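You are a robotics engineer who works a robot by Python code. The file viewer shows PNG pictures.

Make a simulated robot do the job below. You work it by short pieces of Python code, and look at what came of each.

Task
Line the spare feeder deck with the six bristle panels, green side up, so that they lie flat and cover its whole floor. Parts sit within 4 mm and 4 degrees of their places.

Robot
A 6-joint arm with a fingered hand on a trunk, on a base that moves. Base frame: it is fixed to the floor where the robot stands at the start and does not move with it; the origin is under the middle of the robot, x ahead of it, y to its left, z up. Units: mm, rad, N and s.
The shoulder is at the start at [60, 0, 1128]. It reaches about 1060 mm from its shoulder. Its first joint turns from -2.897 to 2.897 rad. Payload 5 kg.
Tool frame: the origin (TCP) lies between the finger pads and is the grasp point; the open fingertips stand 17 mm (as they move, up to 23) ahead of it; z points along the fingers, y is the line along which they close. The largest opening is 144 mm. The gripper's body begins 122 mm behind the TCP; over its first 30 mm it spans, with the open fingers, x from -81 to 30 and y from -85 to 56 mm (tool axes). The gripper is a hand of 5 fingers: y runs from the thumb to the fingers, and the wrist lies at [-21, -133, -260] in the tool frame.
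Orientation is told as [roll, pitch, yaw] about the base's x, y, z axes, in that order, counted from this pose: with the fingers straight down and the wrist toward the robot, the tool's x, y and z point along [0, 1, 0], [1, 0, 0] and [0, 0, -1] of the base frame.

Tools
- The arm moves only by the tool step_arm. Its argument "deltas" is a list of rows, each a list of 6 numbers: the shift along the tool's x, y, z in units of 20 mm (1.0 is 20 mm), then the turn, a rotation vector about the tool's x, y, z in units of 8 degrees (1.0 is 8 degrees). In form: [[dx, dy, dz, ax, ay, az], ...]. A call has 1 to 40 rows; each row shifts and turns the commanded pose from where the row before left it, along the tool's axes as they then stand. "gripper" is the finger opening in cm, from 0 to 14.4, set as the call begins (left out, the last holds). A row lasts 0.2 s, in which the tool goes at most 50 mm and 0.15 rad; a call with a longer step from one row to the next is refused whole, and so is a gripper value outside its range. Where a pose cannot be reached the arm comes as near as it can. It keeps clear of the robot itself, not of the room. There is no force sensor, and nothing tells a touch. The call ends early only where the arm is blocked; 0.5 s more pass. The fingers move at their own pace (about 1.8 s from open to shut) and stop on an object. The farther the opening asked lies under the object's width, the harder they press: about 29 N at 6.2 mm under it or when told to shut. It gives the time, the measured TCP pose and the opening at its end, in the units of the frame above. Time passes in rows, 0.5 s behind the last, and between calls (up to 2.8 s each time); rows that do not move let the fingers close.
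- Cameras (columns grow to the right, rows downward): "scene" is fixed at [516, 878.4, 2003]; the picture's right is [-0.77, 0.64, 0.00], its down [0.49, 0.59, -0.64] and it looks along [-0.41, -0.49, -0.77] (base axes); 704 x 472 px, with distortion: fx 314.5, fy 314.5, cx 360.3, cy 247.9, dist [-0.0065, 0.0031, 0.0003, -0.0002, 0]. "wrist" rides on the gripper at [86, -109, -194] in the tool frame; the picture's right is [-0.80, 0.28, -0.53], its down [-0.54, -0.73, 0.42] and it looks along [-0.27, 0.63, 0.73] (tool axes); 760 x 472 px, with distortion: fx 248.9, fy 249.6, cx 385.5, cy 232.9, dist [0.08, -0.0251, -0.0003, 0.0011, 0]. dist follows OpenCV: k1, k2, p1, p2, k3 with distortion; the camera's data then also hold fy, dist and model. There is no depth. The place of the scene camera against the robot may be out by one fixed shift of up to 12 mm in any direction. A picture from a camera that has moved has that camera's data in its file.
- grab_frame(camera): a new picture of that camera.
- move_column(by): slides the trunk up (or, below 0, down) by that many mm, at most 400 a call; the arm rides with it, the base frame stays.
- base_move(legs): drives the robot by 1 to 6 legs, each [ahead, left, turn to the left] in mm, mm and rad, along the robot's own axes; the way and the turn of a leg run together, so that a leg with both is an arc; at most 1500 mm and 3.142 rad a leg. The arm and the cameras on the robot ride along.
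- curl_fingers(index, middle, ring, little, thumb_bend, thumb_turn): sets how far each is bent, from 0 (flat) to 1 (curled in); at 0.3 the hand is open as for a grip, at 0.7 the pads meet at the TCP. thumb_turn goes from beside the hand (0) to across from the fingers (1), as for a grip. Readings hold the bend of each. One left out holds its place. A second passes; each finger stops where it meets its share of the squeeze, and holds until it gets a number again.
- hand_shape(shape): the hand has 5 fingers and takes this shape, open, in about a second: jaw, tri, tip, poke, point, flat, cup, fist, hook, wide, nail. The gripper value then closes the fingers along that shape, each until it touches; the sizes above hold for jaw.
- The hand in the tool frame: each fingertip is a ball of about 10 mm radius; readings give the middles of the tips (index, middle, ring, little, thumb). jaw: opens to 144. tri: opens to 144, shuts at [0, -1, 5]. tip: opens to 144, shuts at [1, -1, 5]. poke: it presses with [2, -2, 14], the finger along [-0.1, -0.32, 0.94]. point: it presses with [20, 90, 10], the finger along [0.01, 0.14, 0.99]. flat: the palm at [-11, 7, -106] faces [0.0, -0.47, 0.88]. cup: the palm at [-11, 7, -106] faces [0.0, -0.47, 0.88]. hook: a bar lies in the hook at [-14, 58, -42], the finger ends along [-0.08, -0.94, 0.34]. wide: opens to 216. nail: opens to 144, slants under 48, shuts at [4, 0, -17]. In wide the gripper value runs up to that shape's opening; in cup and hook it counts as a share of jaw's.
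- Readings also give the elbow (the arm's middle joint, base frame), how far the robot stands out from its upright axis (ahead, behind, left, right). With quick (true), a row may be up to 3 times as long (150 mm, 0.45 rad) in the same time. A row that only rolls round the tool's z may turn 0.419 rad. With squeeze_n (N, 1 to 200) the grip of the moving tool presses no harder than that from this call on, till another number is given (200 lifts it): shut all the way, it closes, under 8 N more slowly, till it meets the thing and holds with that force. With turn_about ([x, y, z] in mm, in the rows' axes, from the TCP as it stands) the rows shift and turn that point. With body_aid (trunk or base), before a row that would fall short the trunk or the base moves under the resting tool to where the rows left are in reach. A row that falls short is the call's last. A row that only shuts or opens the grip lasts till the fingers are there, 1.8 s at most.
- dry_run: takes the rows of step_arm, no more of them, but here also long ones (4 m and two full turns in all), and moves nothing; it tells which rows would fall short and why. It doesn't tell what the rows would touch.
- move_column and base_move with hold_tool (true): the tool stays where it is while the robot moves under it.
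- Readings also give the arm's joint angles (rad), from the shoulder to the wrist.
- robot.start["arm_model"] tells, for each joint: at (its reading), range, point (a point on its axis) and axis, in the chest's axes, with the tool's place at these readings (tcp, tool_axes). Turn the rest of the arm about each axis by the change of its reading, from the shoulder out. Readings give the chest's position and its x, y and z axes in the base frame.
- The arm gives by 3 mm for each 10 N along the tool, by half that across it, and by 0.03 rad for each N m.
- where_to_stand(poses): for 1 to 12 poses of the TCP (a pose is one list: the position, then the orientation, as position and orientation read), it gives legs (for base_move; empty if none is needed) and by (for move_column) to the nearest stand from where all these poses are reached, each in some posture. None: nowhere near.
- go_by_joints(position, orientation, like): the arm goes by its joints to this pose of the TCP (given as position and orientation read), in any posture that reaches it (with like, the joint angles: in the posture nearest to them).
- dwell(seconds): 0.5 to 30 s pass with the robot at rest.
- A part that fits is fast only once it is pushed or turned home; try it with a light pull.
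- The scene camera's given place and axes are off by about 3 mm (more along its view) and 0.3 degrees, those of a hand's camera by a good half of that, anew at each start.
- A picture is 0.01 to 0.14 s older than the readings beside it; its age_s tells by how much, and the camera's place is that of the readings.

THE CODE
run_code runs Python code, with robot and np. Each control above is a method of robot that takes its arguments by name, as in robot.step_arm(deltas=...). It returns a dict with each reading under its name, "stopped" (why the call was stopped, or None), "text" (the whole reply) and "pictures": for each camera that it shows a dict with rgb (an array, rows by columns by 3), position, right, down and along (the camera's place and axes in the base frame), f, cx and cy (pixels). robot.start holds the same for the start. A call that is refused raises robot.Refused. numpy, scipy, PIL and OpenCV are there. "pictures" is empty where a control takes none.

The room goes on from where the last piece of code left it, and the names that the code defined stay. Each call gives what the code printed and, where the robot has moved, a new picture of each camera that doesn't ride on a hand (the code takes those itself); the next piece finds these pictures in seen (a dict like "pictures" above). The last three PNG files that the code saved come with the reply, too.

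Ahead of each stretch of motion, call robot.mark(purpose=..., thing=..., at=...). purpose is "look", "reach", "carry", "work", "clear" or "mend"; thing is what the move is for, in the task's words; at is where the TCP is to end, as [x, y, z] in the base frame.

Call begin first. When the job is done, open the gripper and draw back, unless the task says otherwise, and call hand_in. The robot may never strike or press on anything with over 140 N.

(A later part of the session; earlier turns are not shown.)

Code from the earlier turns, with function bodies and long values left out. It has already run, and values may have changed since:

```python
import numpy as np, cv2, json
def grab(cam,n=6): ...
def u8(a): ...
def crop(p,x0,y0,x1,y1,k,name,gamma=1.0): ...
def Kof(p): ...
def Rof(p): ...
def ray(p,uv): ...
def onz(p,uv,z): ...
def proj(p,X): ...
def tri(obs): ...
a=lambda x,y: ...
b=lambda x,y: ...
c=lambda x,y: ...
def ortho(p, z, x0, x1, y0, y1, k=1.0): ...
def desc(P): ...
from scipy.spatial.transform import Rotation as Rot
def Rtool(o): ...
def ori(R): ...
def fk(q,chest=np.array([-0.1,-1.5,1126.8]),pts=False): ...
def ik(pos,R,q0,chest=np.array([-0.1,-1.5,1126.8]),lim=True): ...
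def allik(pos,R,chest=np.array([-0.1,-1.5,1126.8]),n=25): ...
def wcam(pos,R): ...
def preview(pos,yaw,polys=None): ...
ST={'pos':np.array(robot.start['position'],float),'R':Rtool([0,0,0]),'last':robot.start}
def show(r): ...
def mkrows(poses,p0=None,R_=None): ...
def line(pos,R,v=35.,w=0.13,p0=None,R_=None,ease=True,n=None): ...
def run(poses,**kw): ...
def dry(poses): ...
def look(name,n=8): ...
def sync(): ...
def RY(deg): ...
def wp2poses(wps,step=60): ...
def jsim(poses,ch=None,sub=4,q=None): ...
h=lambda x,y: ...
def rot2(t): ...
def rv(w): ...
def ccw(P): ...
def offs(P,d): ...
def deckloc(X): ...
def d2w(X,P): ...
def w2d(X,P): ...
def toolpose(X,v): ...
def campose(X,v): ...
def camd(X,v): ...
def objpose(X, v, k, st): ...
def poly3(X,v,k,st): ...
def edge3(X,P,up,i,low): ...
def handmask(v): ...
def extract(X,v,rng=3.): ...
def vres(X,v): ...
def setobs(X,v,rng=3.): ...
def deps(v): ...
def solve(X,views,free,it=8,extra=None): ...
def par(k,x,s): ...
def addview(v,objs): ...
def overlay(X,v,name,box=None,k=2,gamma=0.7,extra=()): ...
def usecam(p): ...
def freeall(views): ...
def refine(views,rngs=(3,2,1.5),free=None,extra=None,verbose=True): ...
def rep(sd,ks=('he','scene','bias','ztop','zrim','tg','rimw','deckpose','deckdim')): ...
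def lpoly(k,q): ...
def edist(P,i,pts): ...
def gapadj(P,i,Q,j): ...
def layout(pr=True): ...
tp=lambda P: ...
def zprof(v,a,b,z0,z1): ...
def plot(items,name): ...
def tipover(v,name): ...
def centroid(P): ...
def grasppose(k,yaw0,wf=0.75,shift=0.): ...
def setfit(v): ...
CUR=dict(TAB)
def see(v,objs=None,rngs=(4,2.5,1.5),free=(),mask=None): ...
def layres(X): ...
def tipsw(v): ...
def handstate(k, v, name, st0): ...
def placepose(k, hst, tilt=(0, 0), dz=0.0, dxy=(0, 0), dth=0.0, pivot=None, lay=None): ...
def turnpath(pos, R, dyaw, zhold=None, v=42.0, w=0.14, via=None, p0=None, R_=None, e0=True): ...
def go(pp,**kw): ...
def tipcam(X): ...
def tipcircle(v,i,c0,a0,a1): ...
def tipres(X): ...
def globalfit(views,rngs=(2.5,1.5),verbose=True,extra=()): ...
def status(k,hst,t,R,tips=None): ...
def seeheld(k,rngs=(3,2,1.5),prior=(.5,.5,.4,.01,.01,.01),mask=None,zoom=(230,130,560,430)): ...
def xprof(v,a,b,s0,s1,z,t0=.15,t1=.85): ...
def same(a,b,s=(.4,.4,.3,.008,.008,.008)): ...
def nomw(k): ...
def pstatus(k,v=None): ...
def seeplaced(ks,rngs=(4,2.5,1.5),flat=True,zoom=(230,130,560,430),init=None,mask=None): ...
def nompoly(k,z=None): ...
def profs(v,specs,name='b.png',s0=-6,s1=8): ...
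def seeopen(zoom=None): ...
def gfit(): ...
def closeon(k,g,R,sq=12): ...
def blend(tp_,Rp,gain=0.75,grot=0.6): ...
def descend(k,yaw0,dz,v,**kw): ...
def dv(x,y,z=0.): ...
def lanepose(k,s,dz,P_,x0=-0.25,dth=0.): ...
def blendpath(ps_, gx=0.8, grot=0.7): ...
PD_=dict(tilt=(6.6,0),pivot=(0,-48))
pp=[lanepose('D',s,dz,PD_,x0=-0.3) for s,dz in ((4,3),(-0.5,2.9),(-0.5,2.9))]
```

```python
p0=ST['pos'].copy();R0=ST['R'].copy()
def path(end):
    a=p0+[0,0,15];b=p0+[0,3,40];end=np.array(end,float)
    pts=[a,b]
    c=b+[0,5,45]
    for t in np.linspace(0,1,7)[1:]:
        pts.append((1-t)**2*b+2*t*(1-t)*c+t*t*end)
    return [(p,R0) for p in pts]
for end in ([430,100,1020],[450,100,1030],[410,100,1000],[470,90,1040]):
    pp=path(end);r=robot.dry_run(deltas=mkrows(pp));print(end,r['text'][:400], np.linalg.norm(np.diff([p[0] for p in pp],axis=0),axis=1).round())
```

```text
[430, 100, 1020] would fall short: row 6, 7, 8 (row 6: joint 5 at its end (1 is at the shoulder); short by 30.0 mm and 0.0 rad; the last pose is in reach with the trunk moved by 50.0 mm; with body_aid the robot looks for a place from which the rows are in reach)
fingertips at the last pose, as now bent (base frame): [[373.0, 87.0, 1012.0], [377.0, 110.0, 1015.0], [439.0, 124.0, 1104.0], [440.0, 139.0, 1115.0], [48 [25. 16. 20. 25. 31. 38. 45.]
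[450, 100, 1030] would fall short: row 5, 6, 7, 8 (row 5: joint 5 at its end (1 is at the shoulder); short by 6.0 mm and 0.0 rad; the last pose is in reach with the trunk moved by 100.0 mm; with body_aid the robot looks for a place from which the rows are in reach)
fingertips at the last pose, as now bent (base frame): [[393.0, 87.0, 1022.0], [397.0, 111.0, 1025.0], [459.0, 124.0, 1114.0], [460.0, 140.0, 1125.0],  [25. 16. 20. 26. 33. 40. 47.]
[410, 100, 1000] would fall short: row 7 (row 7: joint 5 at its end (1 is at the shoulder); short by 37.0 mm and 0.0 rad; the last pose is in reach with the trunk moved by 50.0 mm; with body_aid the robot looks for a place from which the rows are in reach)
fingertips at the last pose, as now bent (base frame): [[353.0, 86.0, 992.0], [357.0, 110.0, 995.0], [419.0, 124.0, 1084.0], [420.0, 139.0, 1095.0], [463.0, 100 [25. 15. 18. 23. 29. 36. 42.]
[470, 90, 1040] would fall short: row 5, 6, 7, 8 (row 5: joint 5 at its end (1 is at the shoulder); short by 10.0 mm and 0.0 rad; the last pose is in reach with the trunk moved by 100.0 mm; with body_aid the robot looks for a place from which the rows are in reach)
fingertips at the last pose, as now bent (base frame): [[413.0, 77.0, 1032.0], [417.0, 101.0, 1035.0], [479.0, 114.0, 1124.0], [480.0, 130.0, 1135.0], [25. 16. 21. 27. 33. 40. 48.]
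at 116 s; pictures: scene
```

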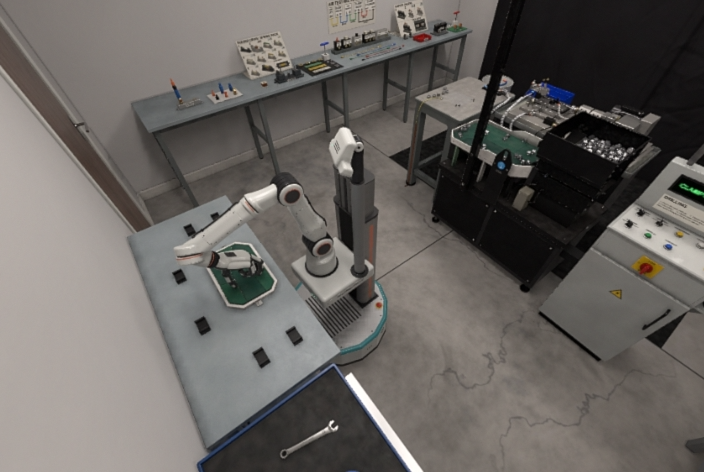

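```python
def path2(end,lean):
    a=p0+[0,0,15];b=p0+[0,3,40];end=np.array(end,float)
    out=[(a,R0),(b,R0)]
    c=b+[0,5,50]
    for t in np.linspace(0,1,7)[1:]:
        out.append(((1-t)**2*b+2*t*(1-t)*c+t*t*end, Rot.from_rotvec([0,-np.radians(lean)*t,0]).as_matrix()@R0))
    return out
for end,lean in (([430,100,1020],15),([430,100,1020],20),([430,100,1020],25)):
    pp=path2(end,lean);r=robot.dry_run(deltas=mkrows(pp));print(end,lean,r['text'][:600], pp[-1][1][:,2].round(2))
```

```text
[430, 100, 1020] 15 every row is in reach
fingertips at the last pose, as now bent (base frame): [[377.0, 86.0, 998.0], [380.0, 110.0, 1002.0], [417.0, 124.0, 1104.0], [414.0, 139.0, 1115.0], [483.0, 100.0, 1029.0]] [ 0.26  0.13 -0.96]
[430, 100, 1020] 20 every row is in reach
fingertips at the last pose, as now bent (base frame): [[379.0, 87.0, 993.0], [382.0, 110.0, 997.0], [409.0, 124.0, 1102.0], [406.0, 139.0, 1113.0], [482.0, 100.0, 1033.0]] [ 0.34  0.13 -0.93]
[430, 100, 1020] 25 every row is in reach
fingertips at the last pose, as now bent (base frame): [[381.0, 86.0, 988.0], [384.0, 110.0, 993.0], [402.0, 124.0, 1100.0], [398.0, 139.0, 1110.0], [480.0, 100.0, 1038.0]] [ 0.42  0.13 -0.9 ]
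at 116 s; pictures: scene
```

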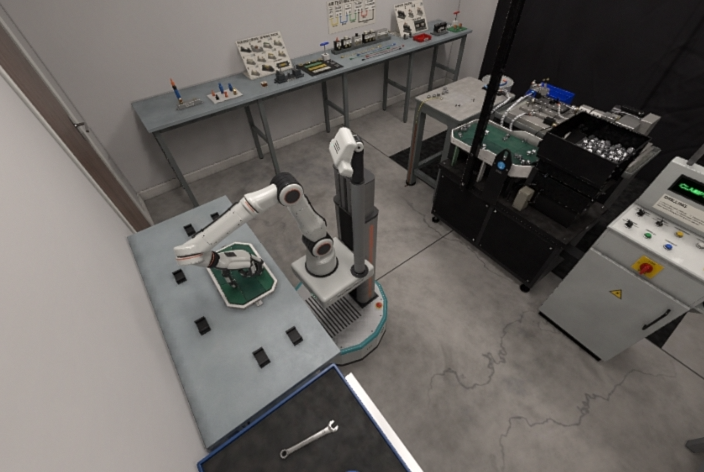

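```python
pp=path2([430,100,1020],17)
robot.mark(purpose='clear',thing='lined feeder deck',at=[430,100,1020])
go(pp)
seeplaced('ABCDEF',zoom=(60,130,440,460))
```

```text
t 118.6 stop None pos [430.3, 99.3, 1019.1] ori [-0.117, 0.295, -3.118] gap 86.7
  q [-0.209, -0.052, 0.0, 1.627, -0.768, 2.433, 2.367] chest [0.2, 0.1, 914.7] base [-0.3, 1.5, -0.001]
  tips [[12.0, 53.5, 6.2], [-12.7, 52.1, 6.1], [-35.4, -10.0, -78.2], [-52.0, -11.6, -87.9], [-0.4, -53.5, 5.2]] bend [0.46, 0.46, 0.95, 0.96, 0.45, 1.0]
  cmd [ 430.  100. 1020.] err [ 0.3 -0.7 -0.9] rot err deg [  51.89   11.06 -170.66]
v52 141 med 0.06 rms 0.11 [-0.23  1.01  0.46 -0.05  0.16  0.02]
v52 tool [ 430.32  100.15 1019.19] [ -0.35 -16.63   0.44]
  A centre off [ 0.83 -1.12] turn 0.13 corner offs [[0.8, -1.0], [0.7, -1.1], [0.7, -1.2], [1.0, -1.2], [1.0, -1.0]] z [4.4 4.4 4.4 4.4 4.4]
  B centre off [-0.94 -0.1 ] turn 0.02 corner offs [[-1.0, -0.1], [-1.0, -0.1], [-0.9, -0.1], [-0.9, -0.1], [-1.0, -0.1]] z [4.4 4.4 4.4 4.4 4.4]
  C centre off [ 0.09 -1.04] turn 0.17 corner offs [[0.4, -1.1], [0.4, -1.0], [0.3, -0.9], [-0.2, -0.9], [-0.2, -1.1]] z [4.4 4.4 4.4 4.4 4.4]
  D centre off [-0.68 -0.47] turn 0.07 corner offs [[-0.5, -0.5], [-0.6, -0.4], [-0.8, -0.4], [-0.8, -0.5]] z [4.4 4.4 4.4 4.4]
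  E centre off [ 0.03 -0.56] turn 0.02 corner offs [[0.0, -0.6], [0.1, -0.6], [0.1, -0.6], [0.0, -0.6]] z [4.4 4.4 4.4 4.4]
  F centre off [-0.83 -0.15] turn 0.09 corner offs [[-0.9, -0.1], [-1.0, -0.2], [-0.8, -0.2], [-0.7, -0.1], [-0.7, -0.1]] z [4.4 4.4 4.4 4.4 4.4]
  tips deck xy, bottom over floor [[-41.8, 198.9, 127.5], [-43.0, 223.4, 130.8], [58.7, 218.1, 159.5]]
at 119 s; pictures: scene, v52.png, o.png
```

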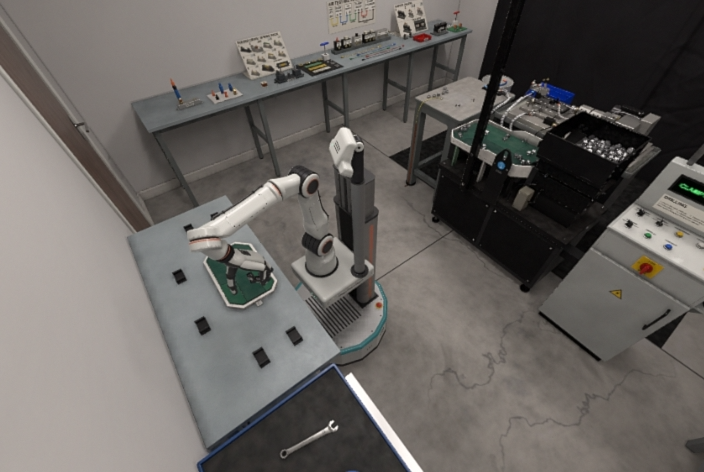

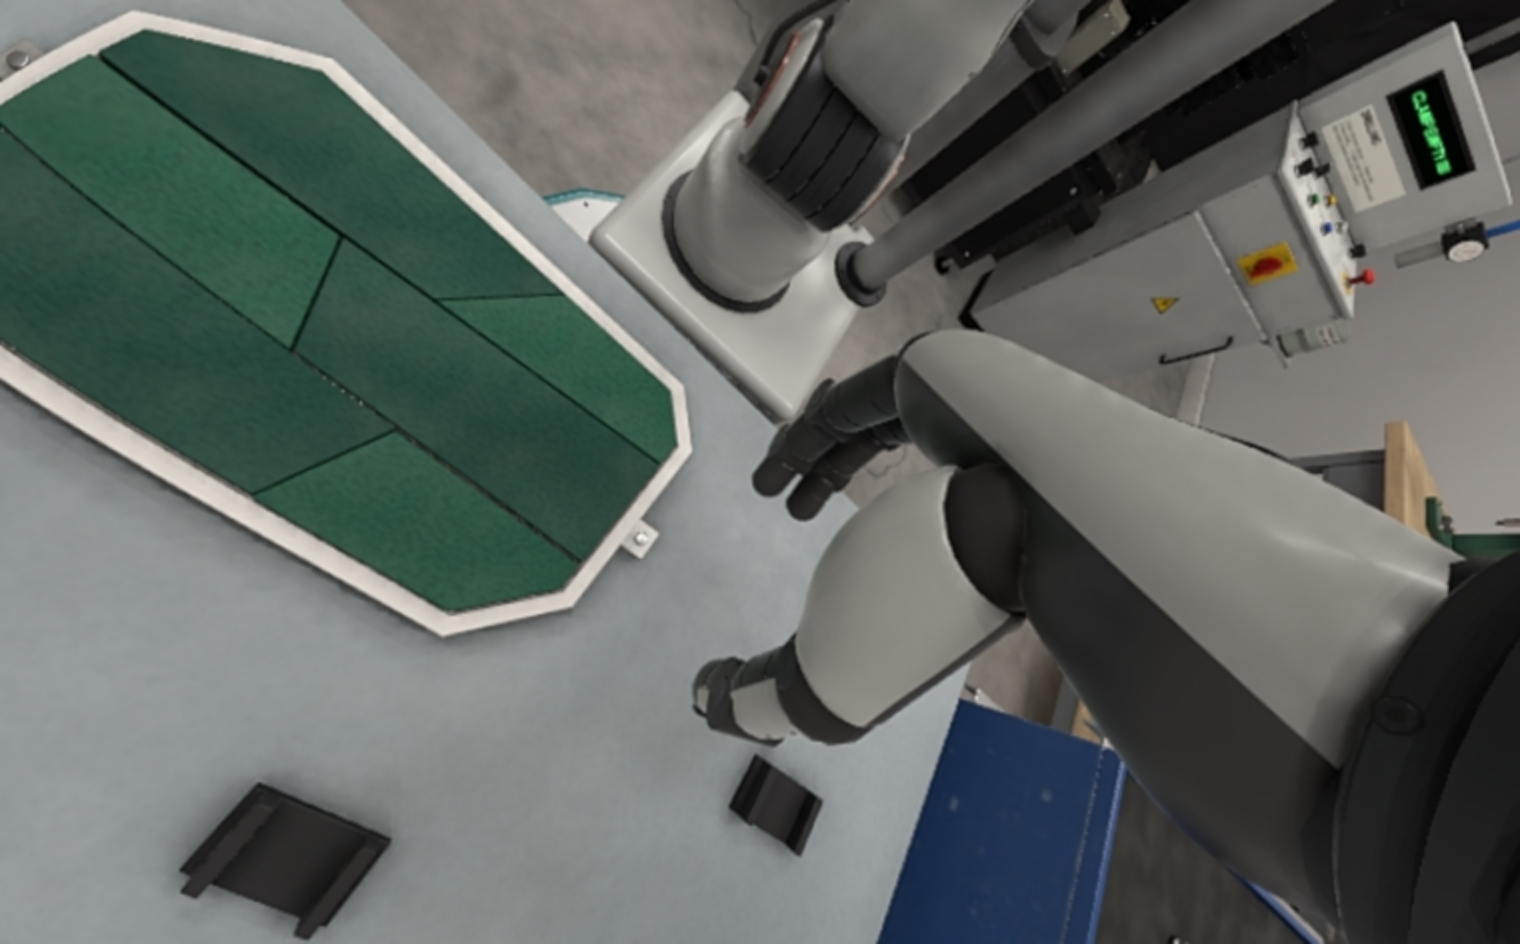

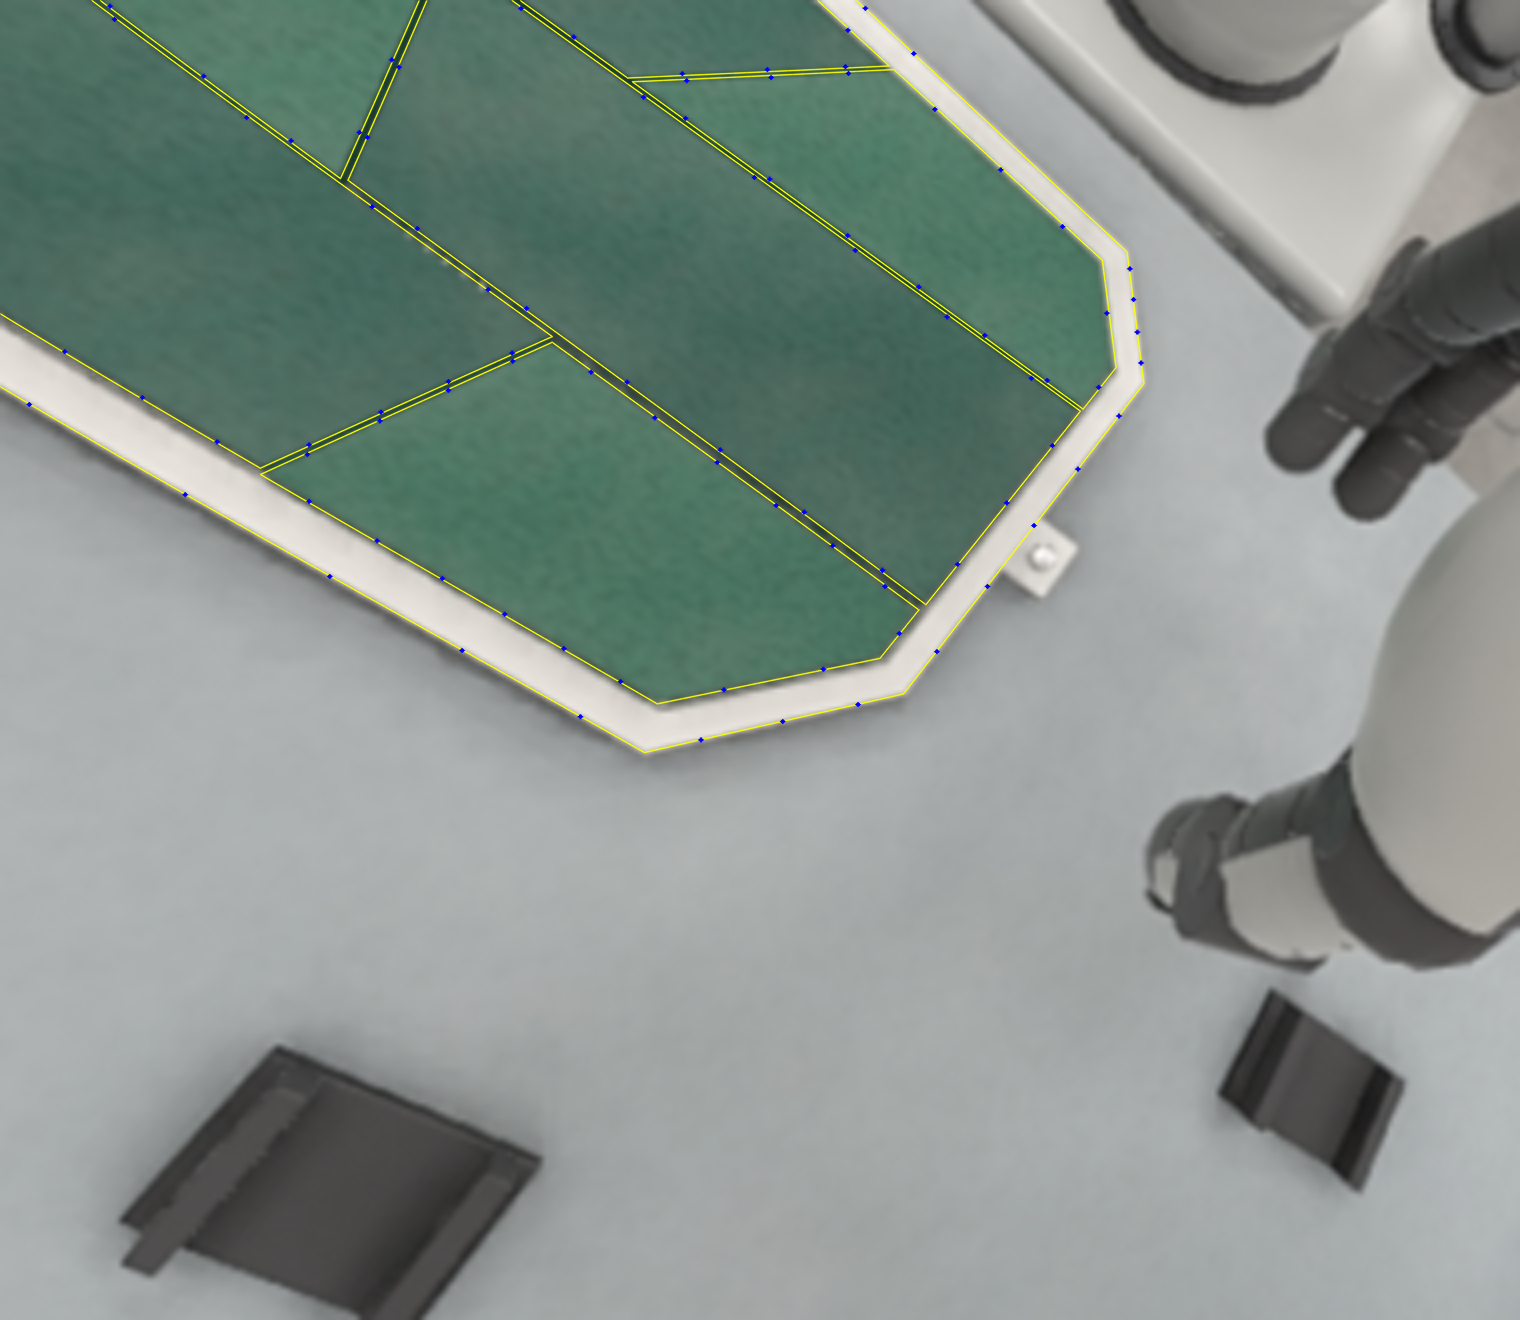

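```python
R0=np.array([[0,1,0],[1,0,0],[0,0,-1.]])  # restore helper constant that my retreat code had overwritten (print-out only)
seeplaced('ABDEF',flat=False,rngs=(2,1.5),zoom=(0,0,380,330))
```

```text
v53 137 med 0.03 rms 0.08 [-0.48  0.98  0.63 -0.04  0.08  0.02]
v53 tool [ 430.08  100.12 1019.36] [  -6.72   17.   -178.72]
  A centre off [ 0.76 -1.13] turn 0.16 corner offs [[0.7, -1.0], [0.5, -1.2], [0.5, -1.2], [0.9, -1.2], [1.0, -1.0]] z [6.6 6.9 6.8 5.  5.1]
  B centre off [-1.32  0.25] turn 0.54 corner offs [[-2.1, 0.2], [-1.8, -0.1], [-0.9, -0.0], [-0.5, 0.6], [-2.1, 0.4]] z [1.6 1.9 4.2 6.3 1.9]
  D centre off [-0.71 -0.18] turn 0.12 corner offs [[-0.5, -0.2], [-0.5, -0.1], [-0.9, -0.1], [-0.9, -0.3]] z [5.1 6.3 4.9 3.2]
  E centre off [ 0.03 -0.5 ] turn 0.03 corner offs [[0.0, -0.5], [0.1, -0.5], [0.1, -0.5], [-0.0, -0.5]] z [4.4 4.4 4.7 4.8]
  F centre off [-1.1  -0.57] turn 0.07 corner offs [[-1.2, -0.5], [-1.2, -0.6], [-1.0, -0.6], [-1.0, -0.6], [-1.0, -0.5]] z [3.5 3.6 3.7 3.7 3.7]
  tips deck xy, bottom over floor [[-42.0, 198.8, 127.6], [-43.3, 223.3, 130.9], [58.5, 218.0, 159.8]]
at 119 s; pictures: v53.png, o.png
```

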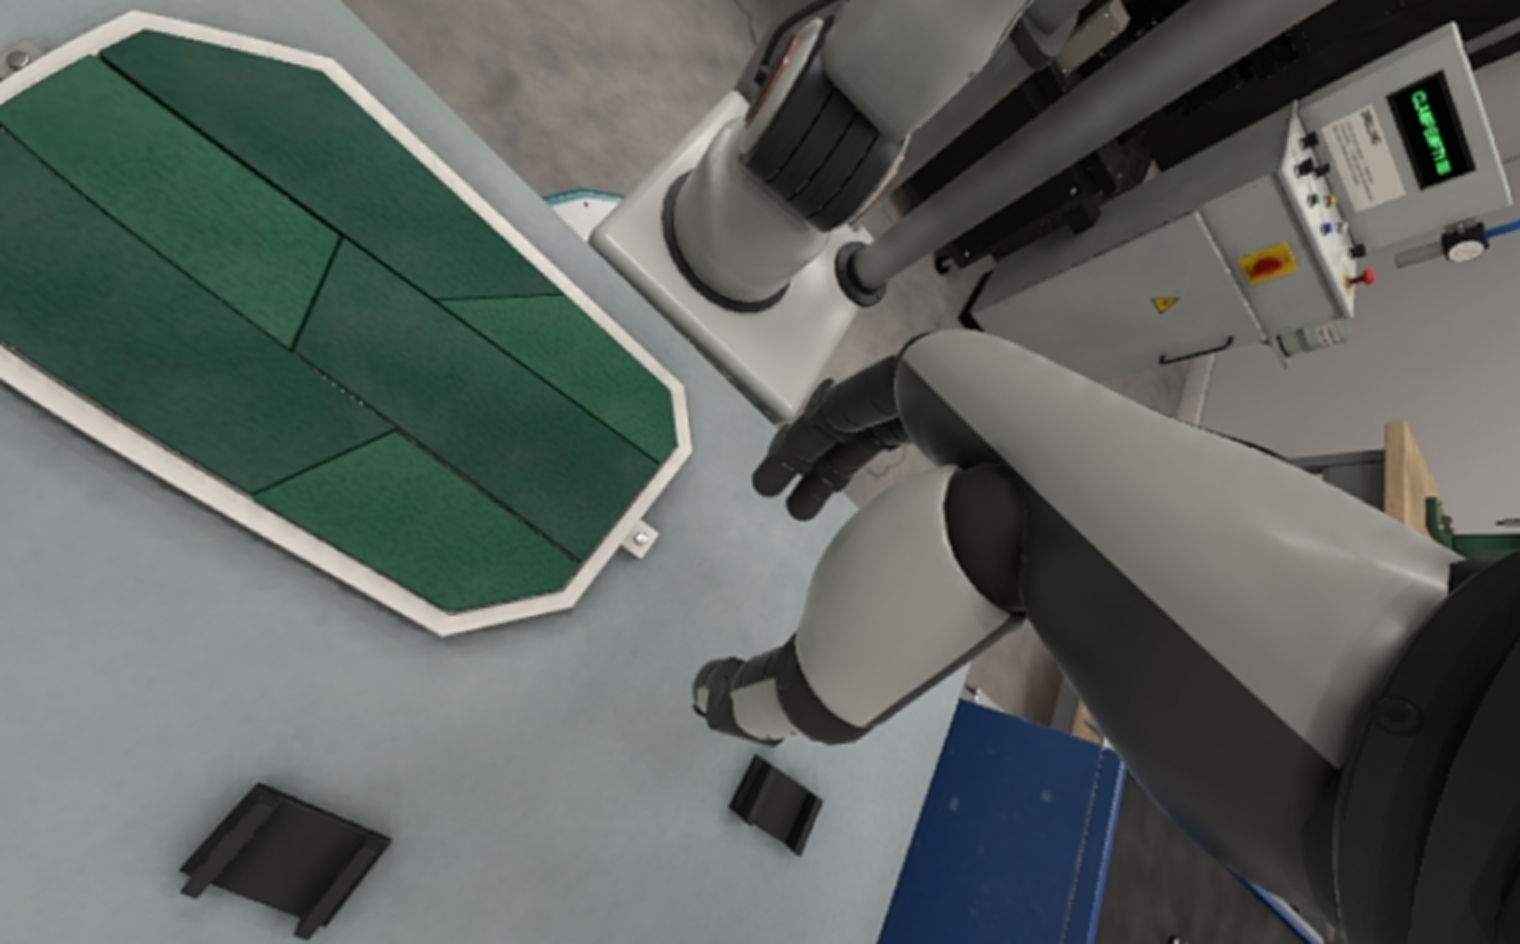

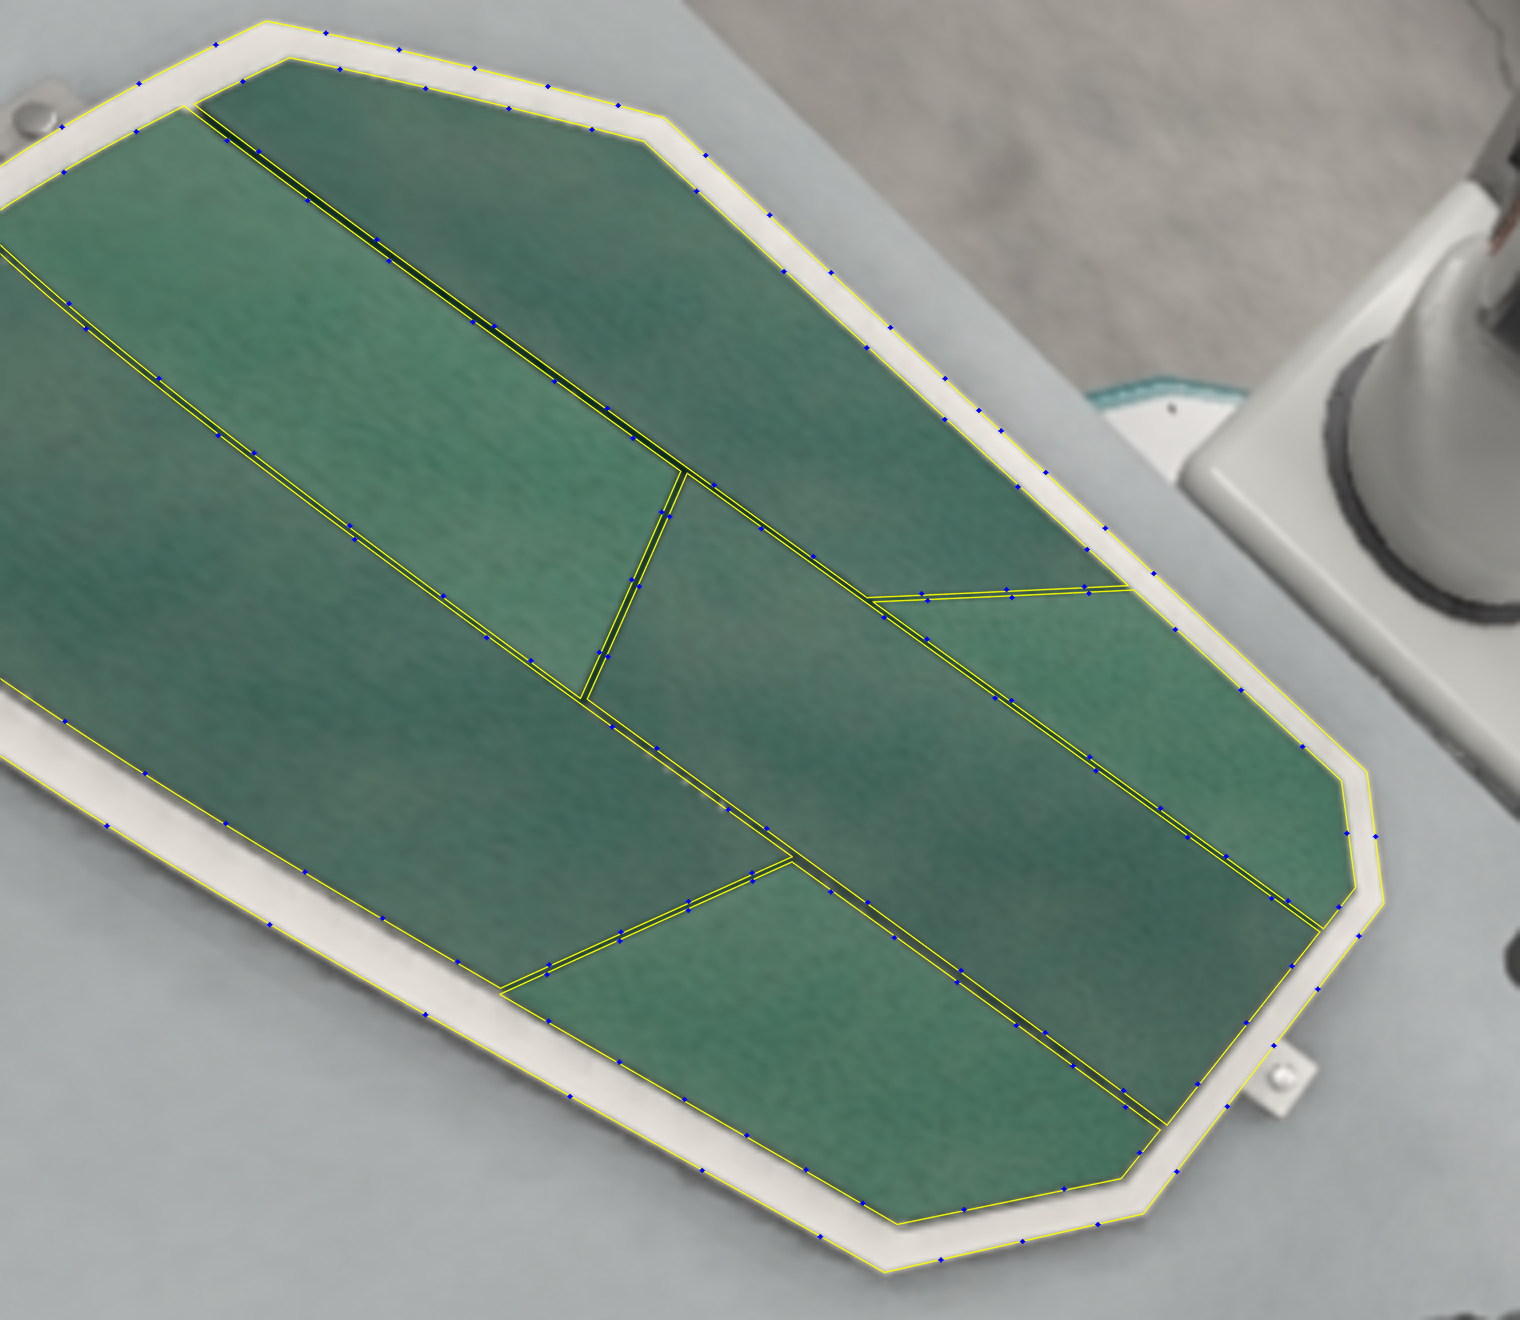

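Request:
hand_in()

```text
Handed in.
```

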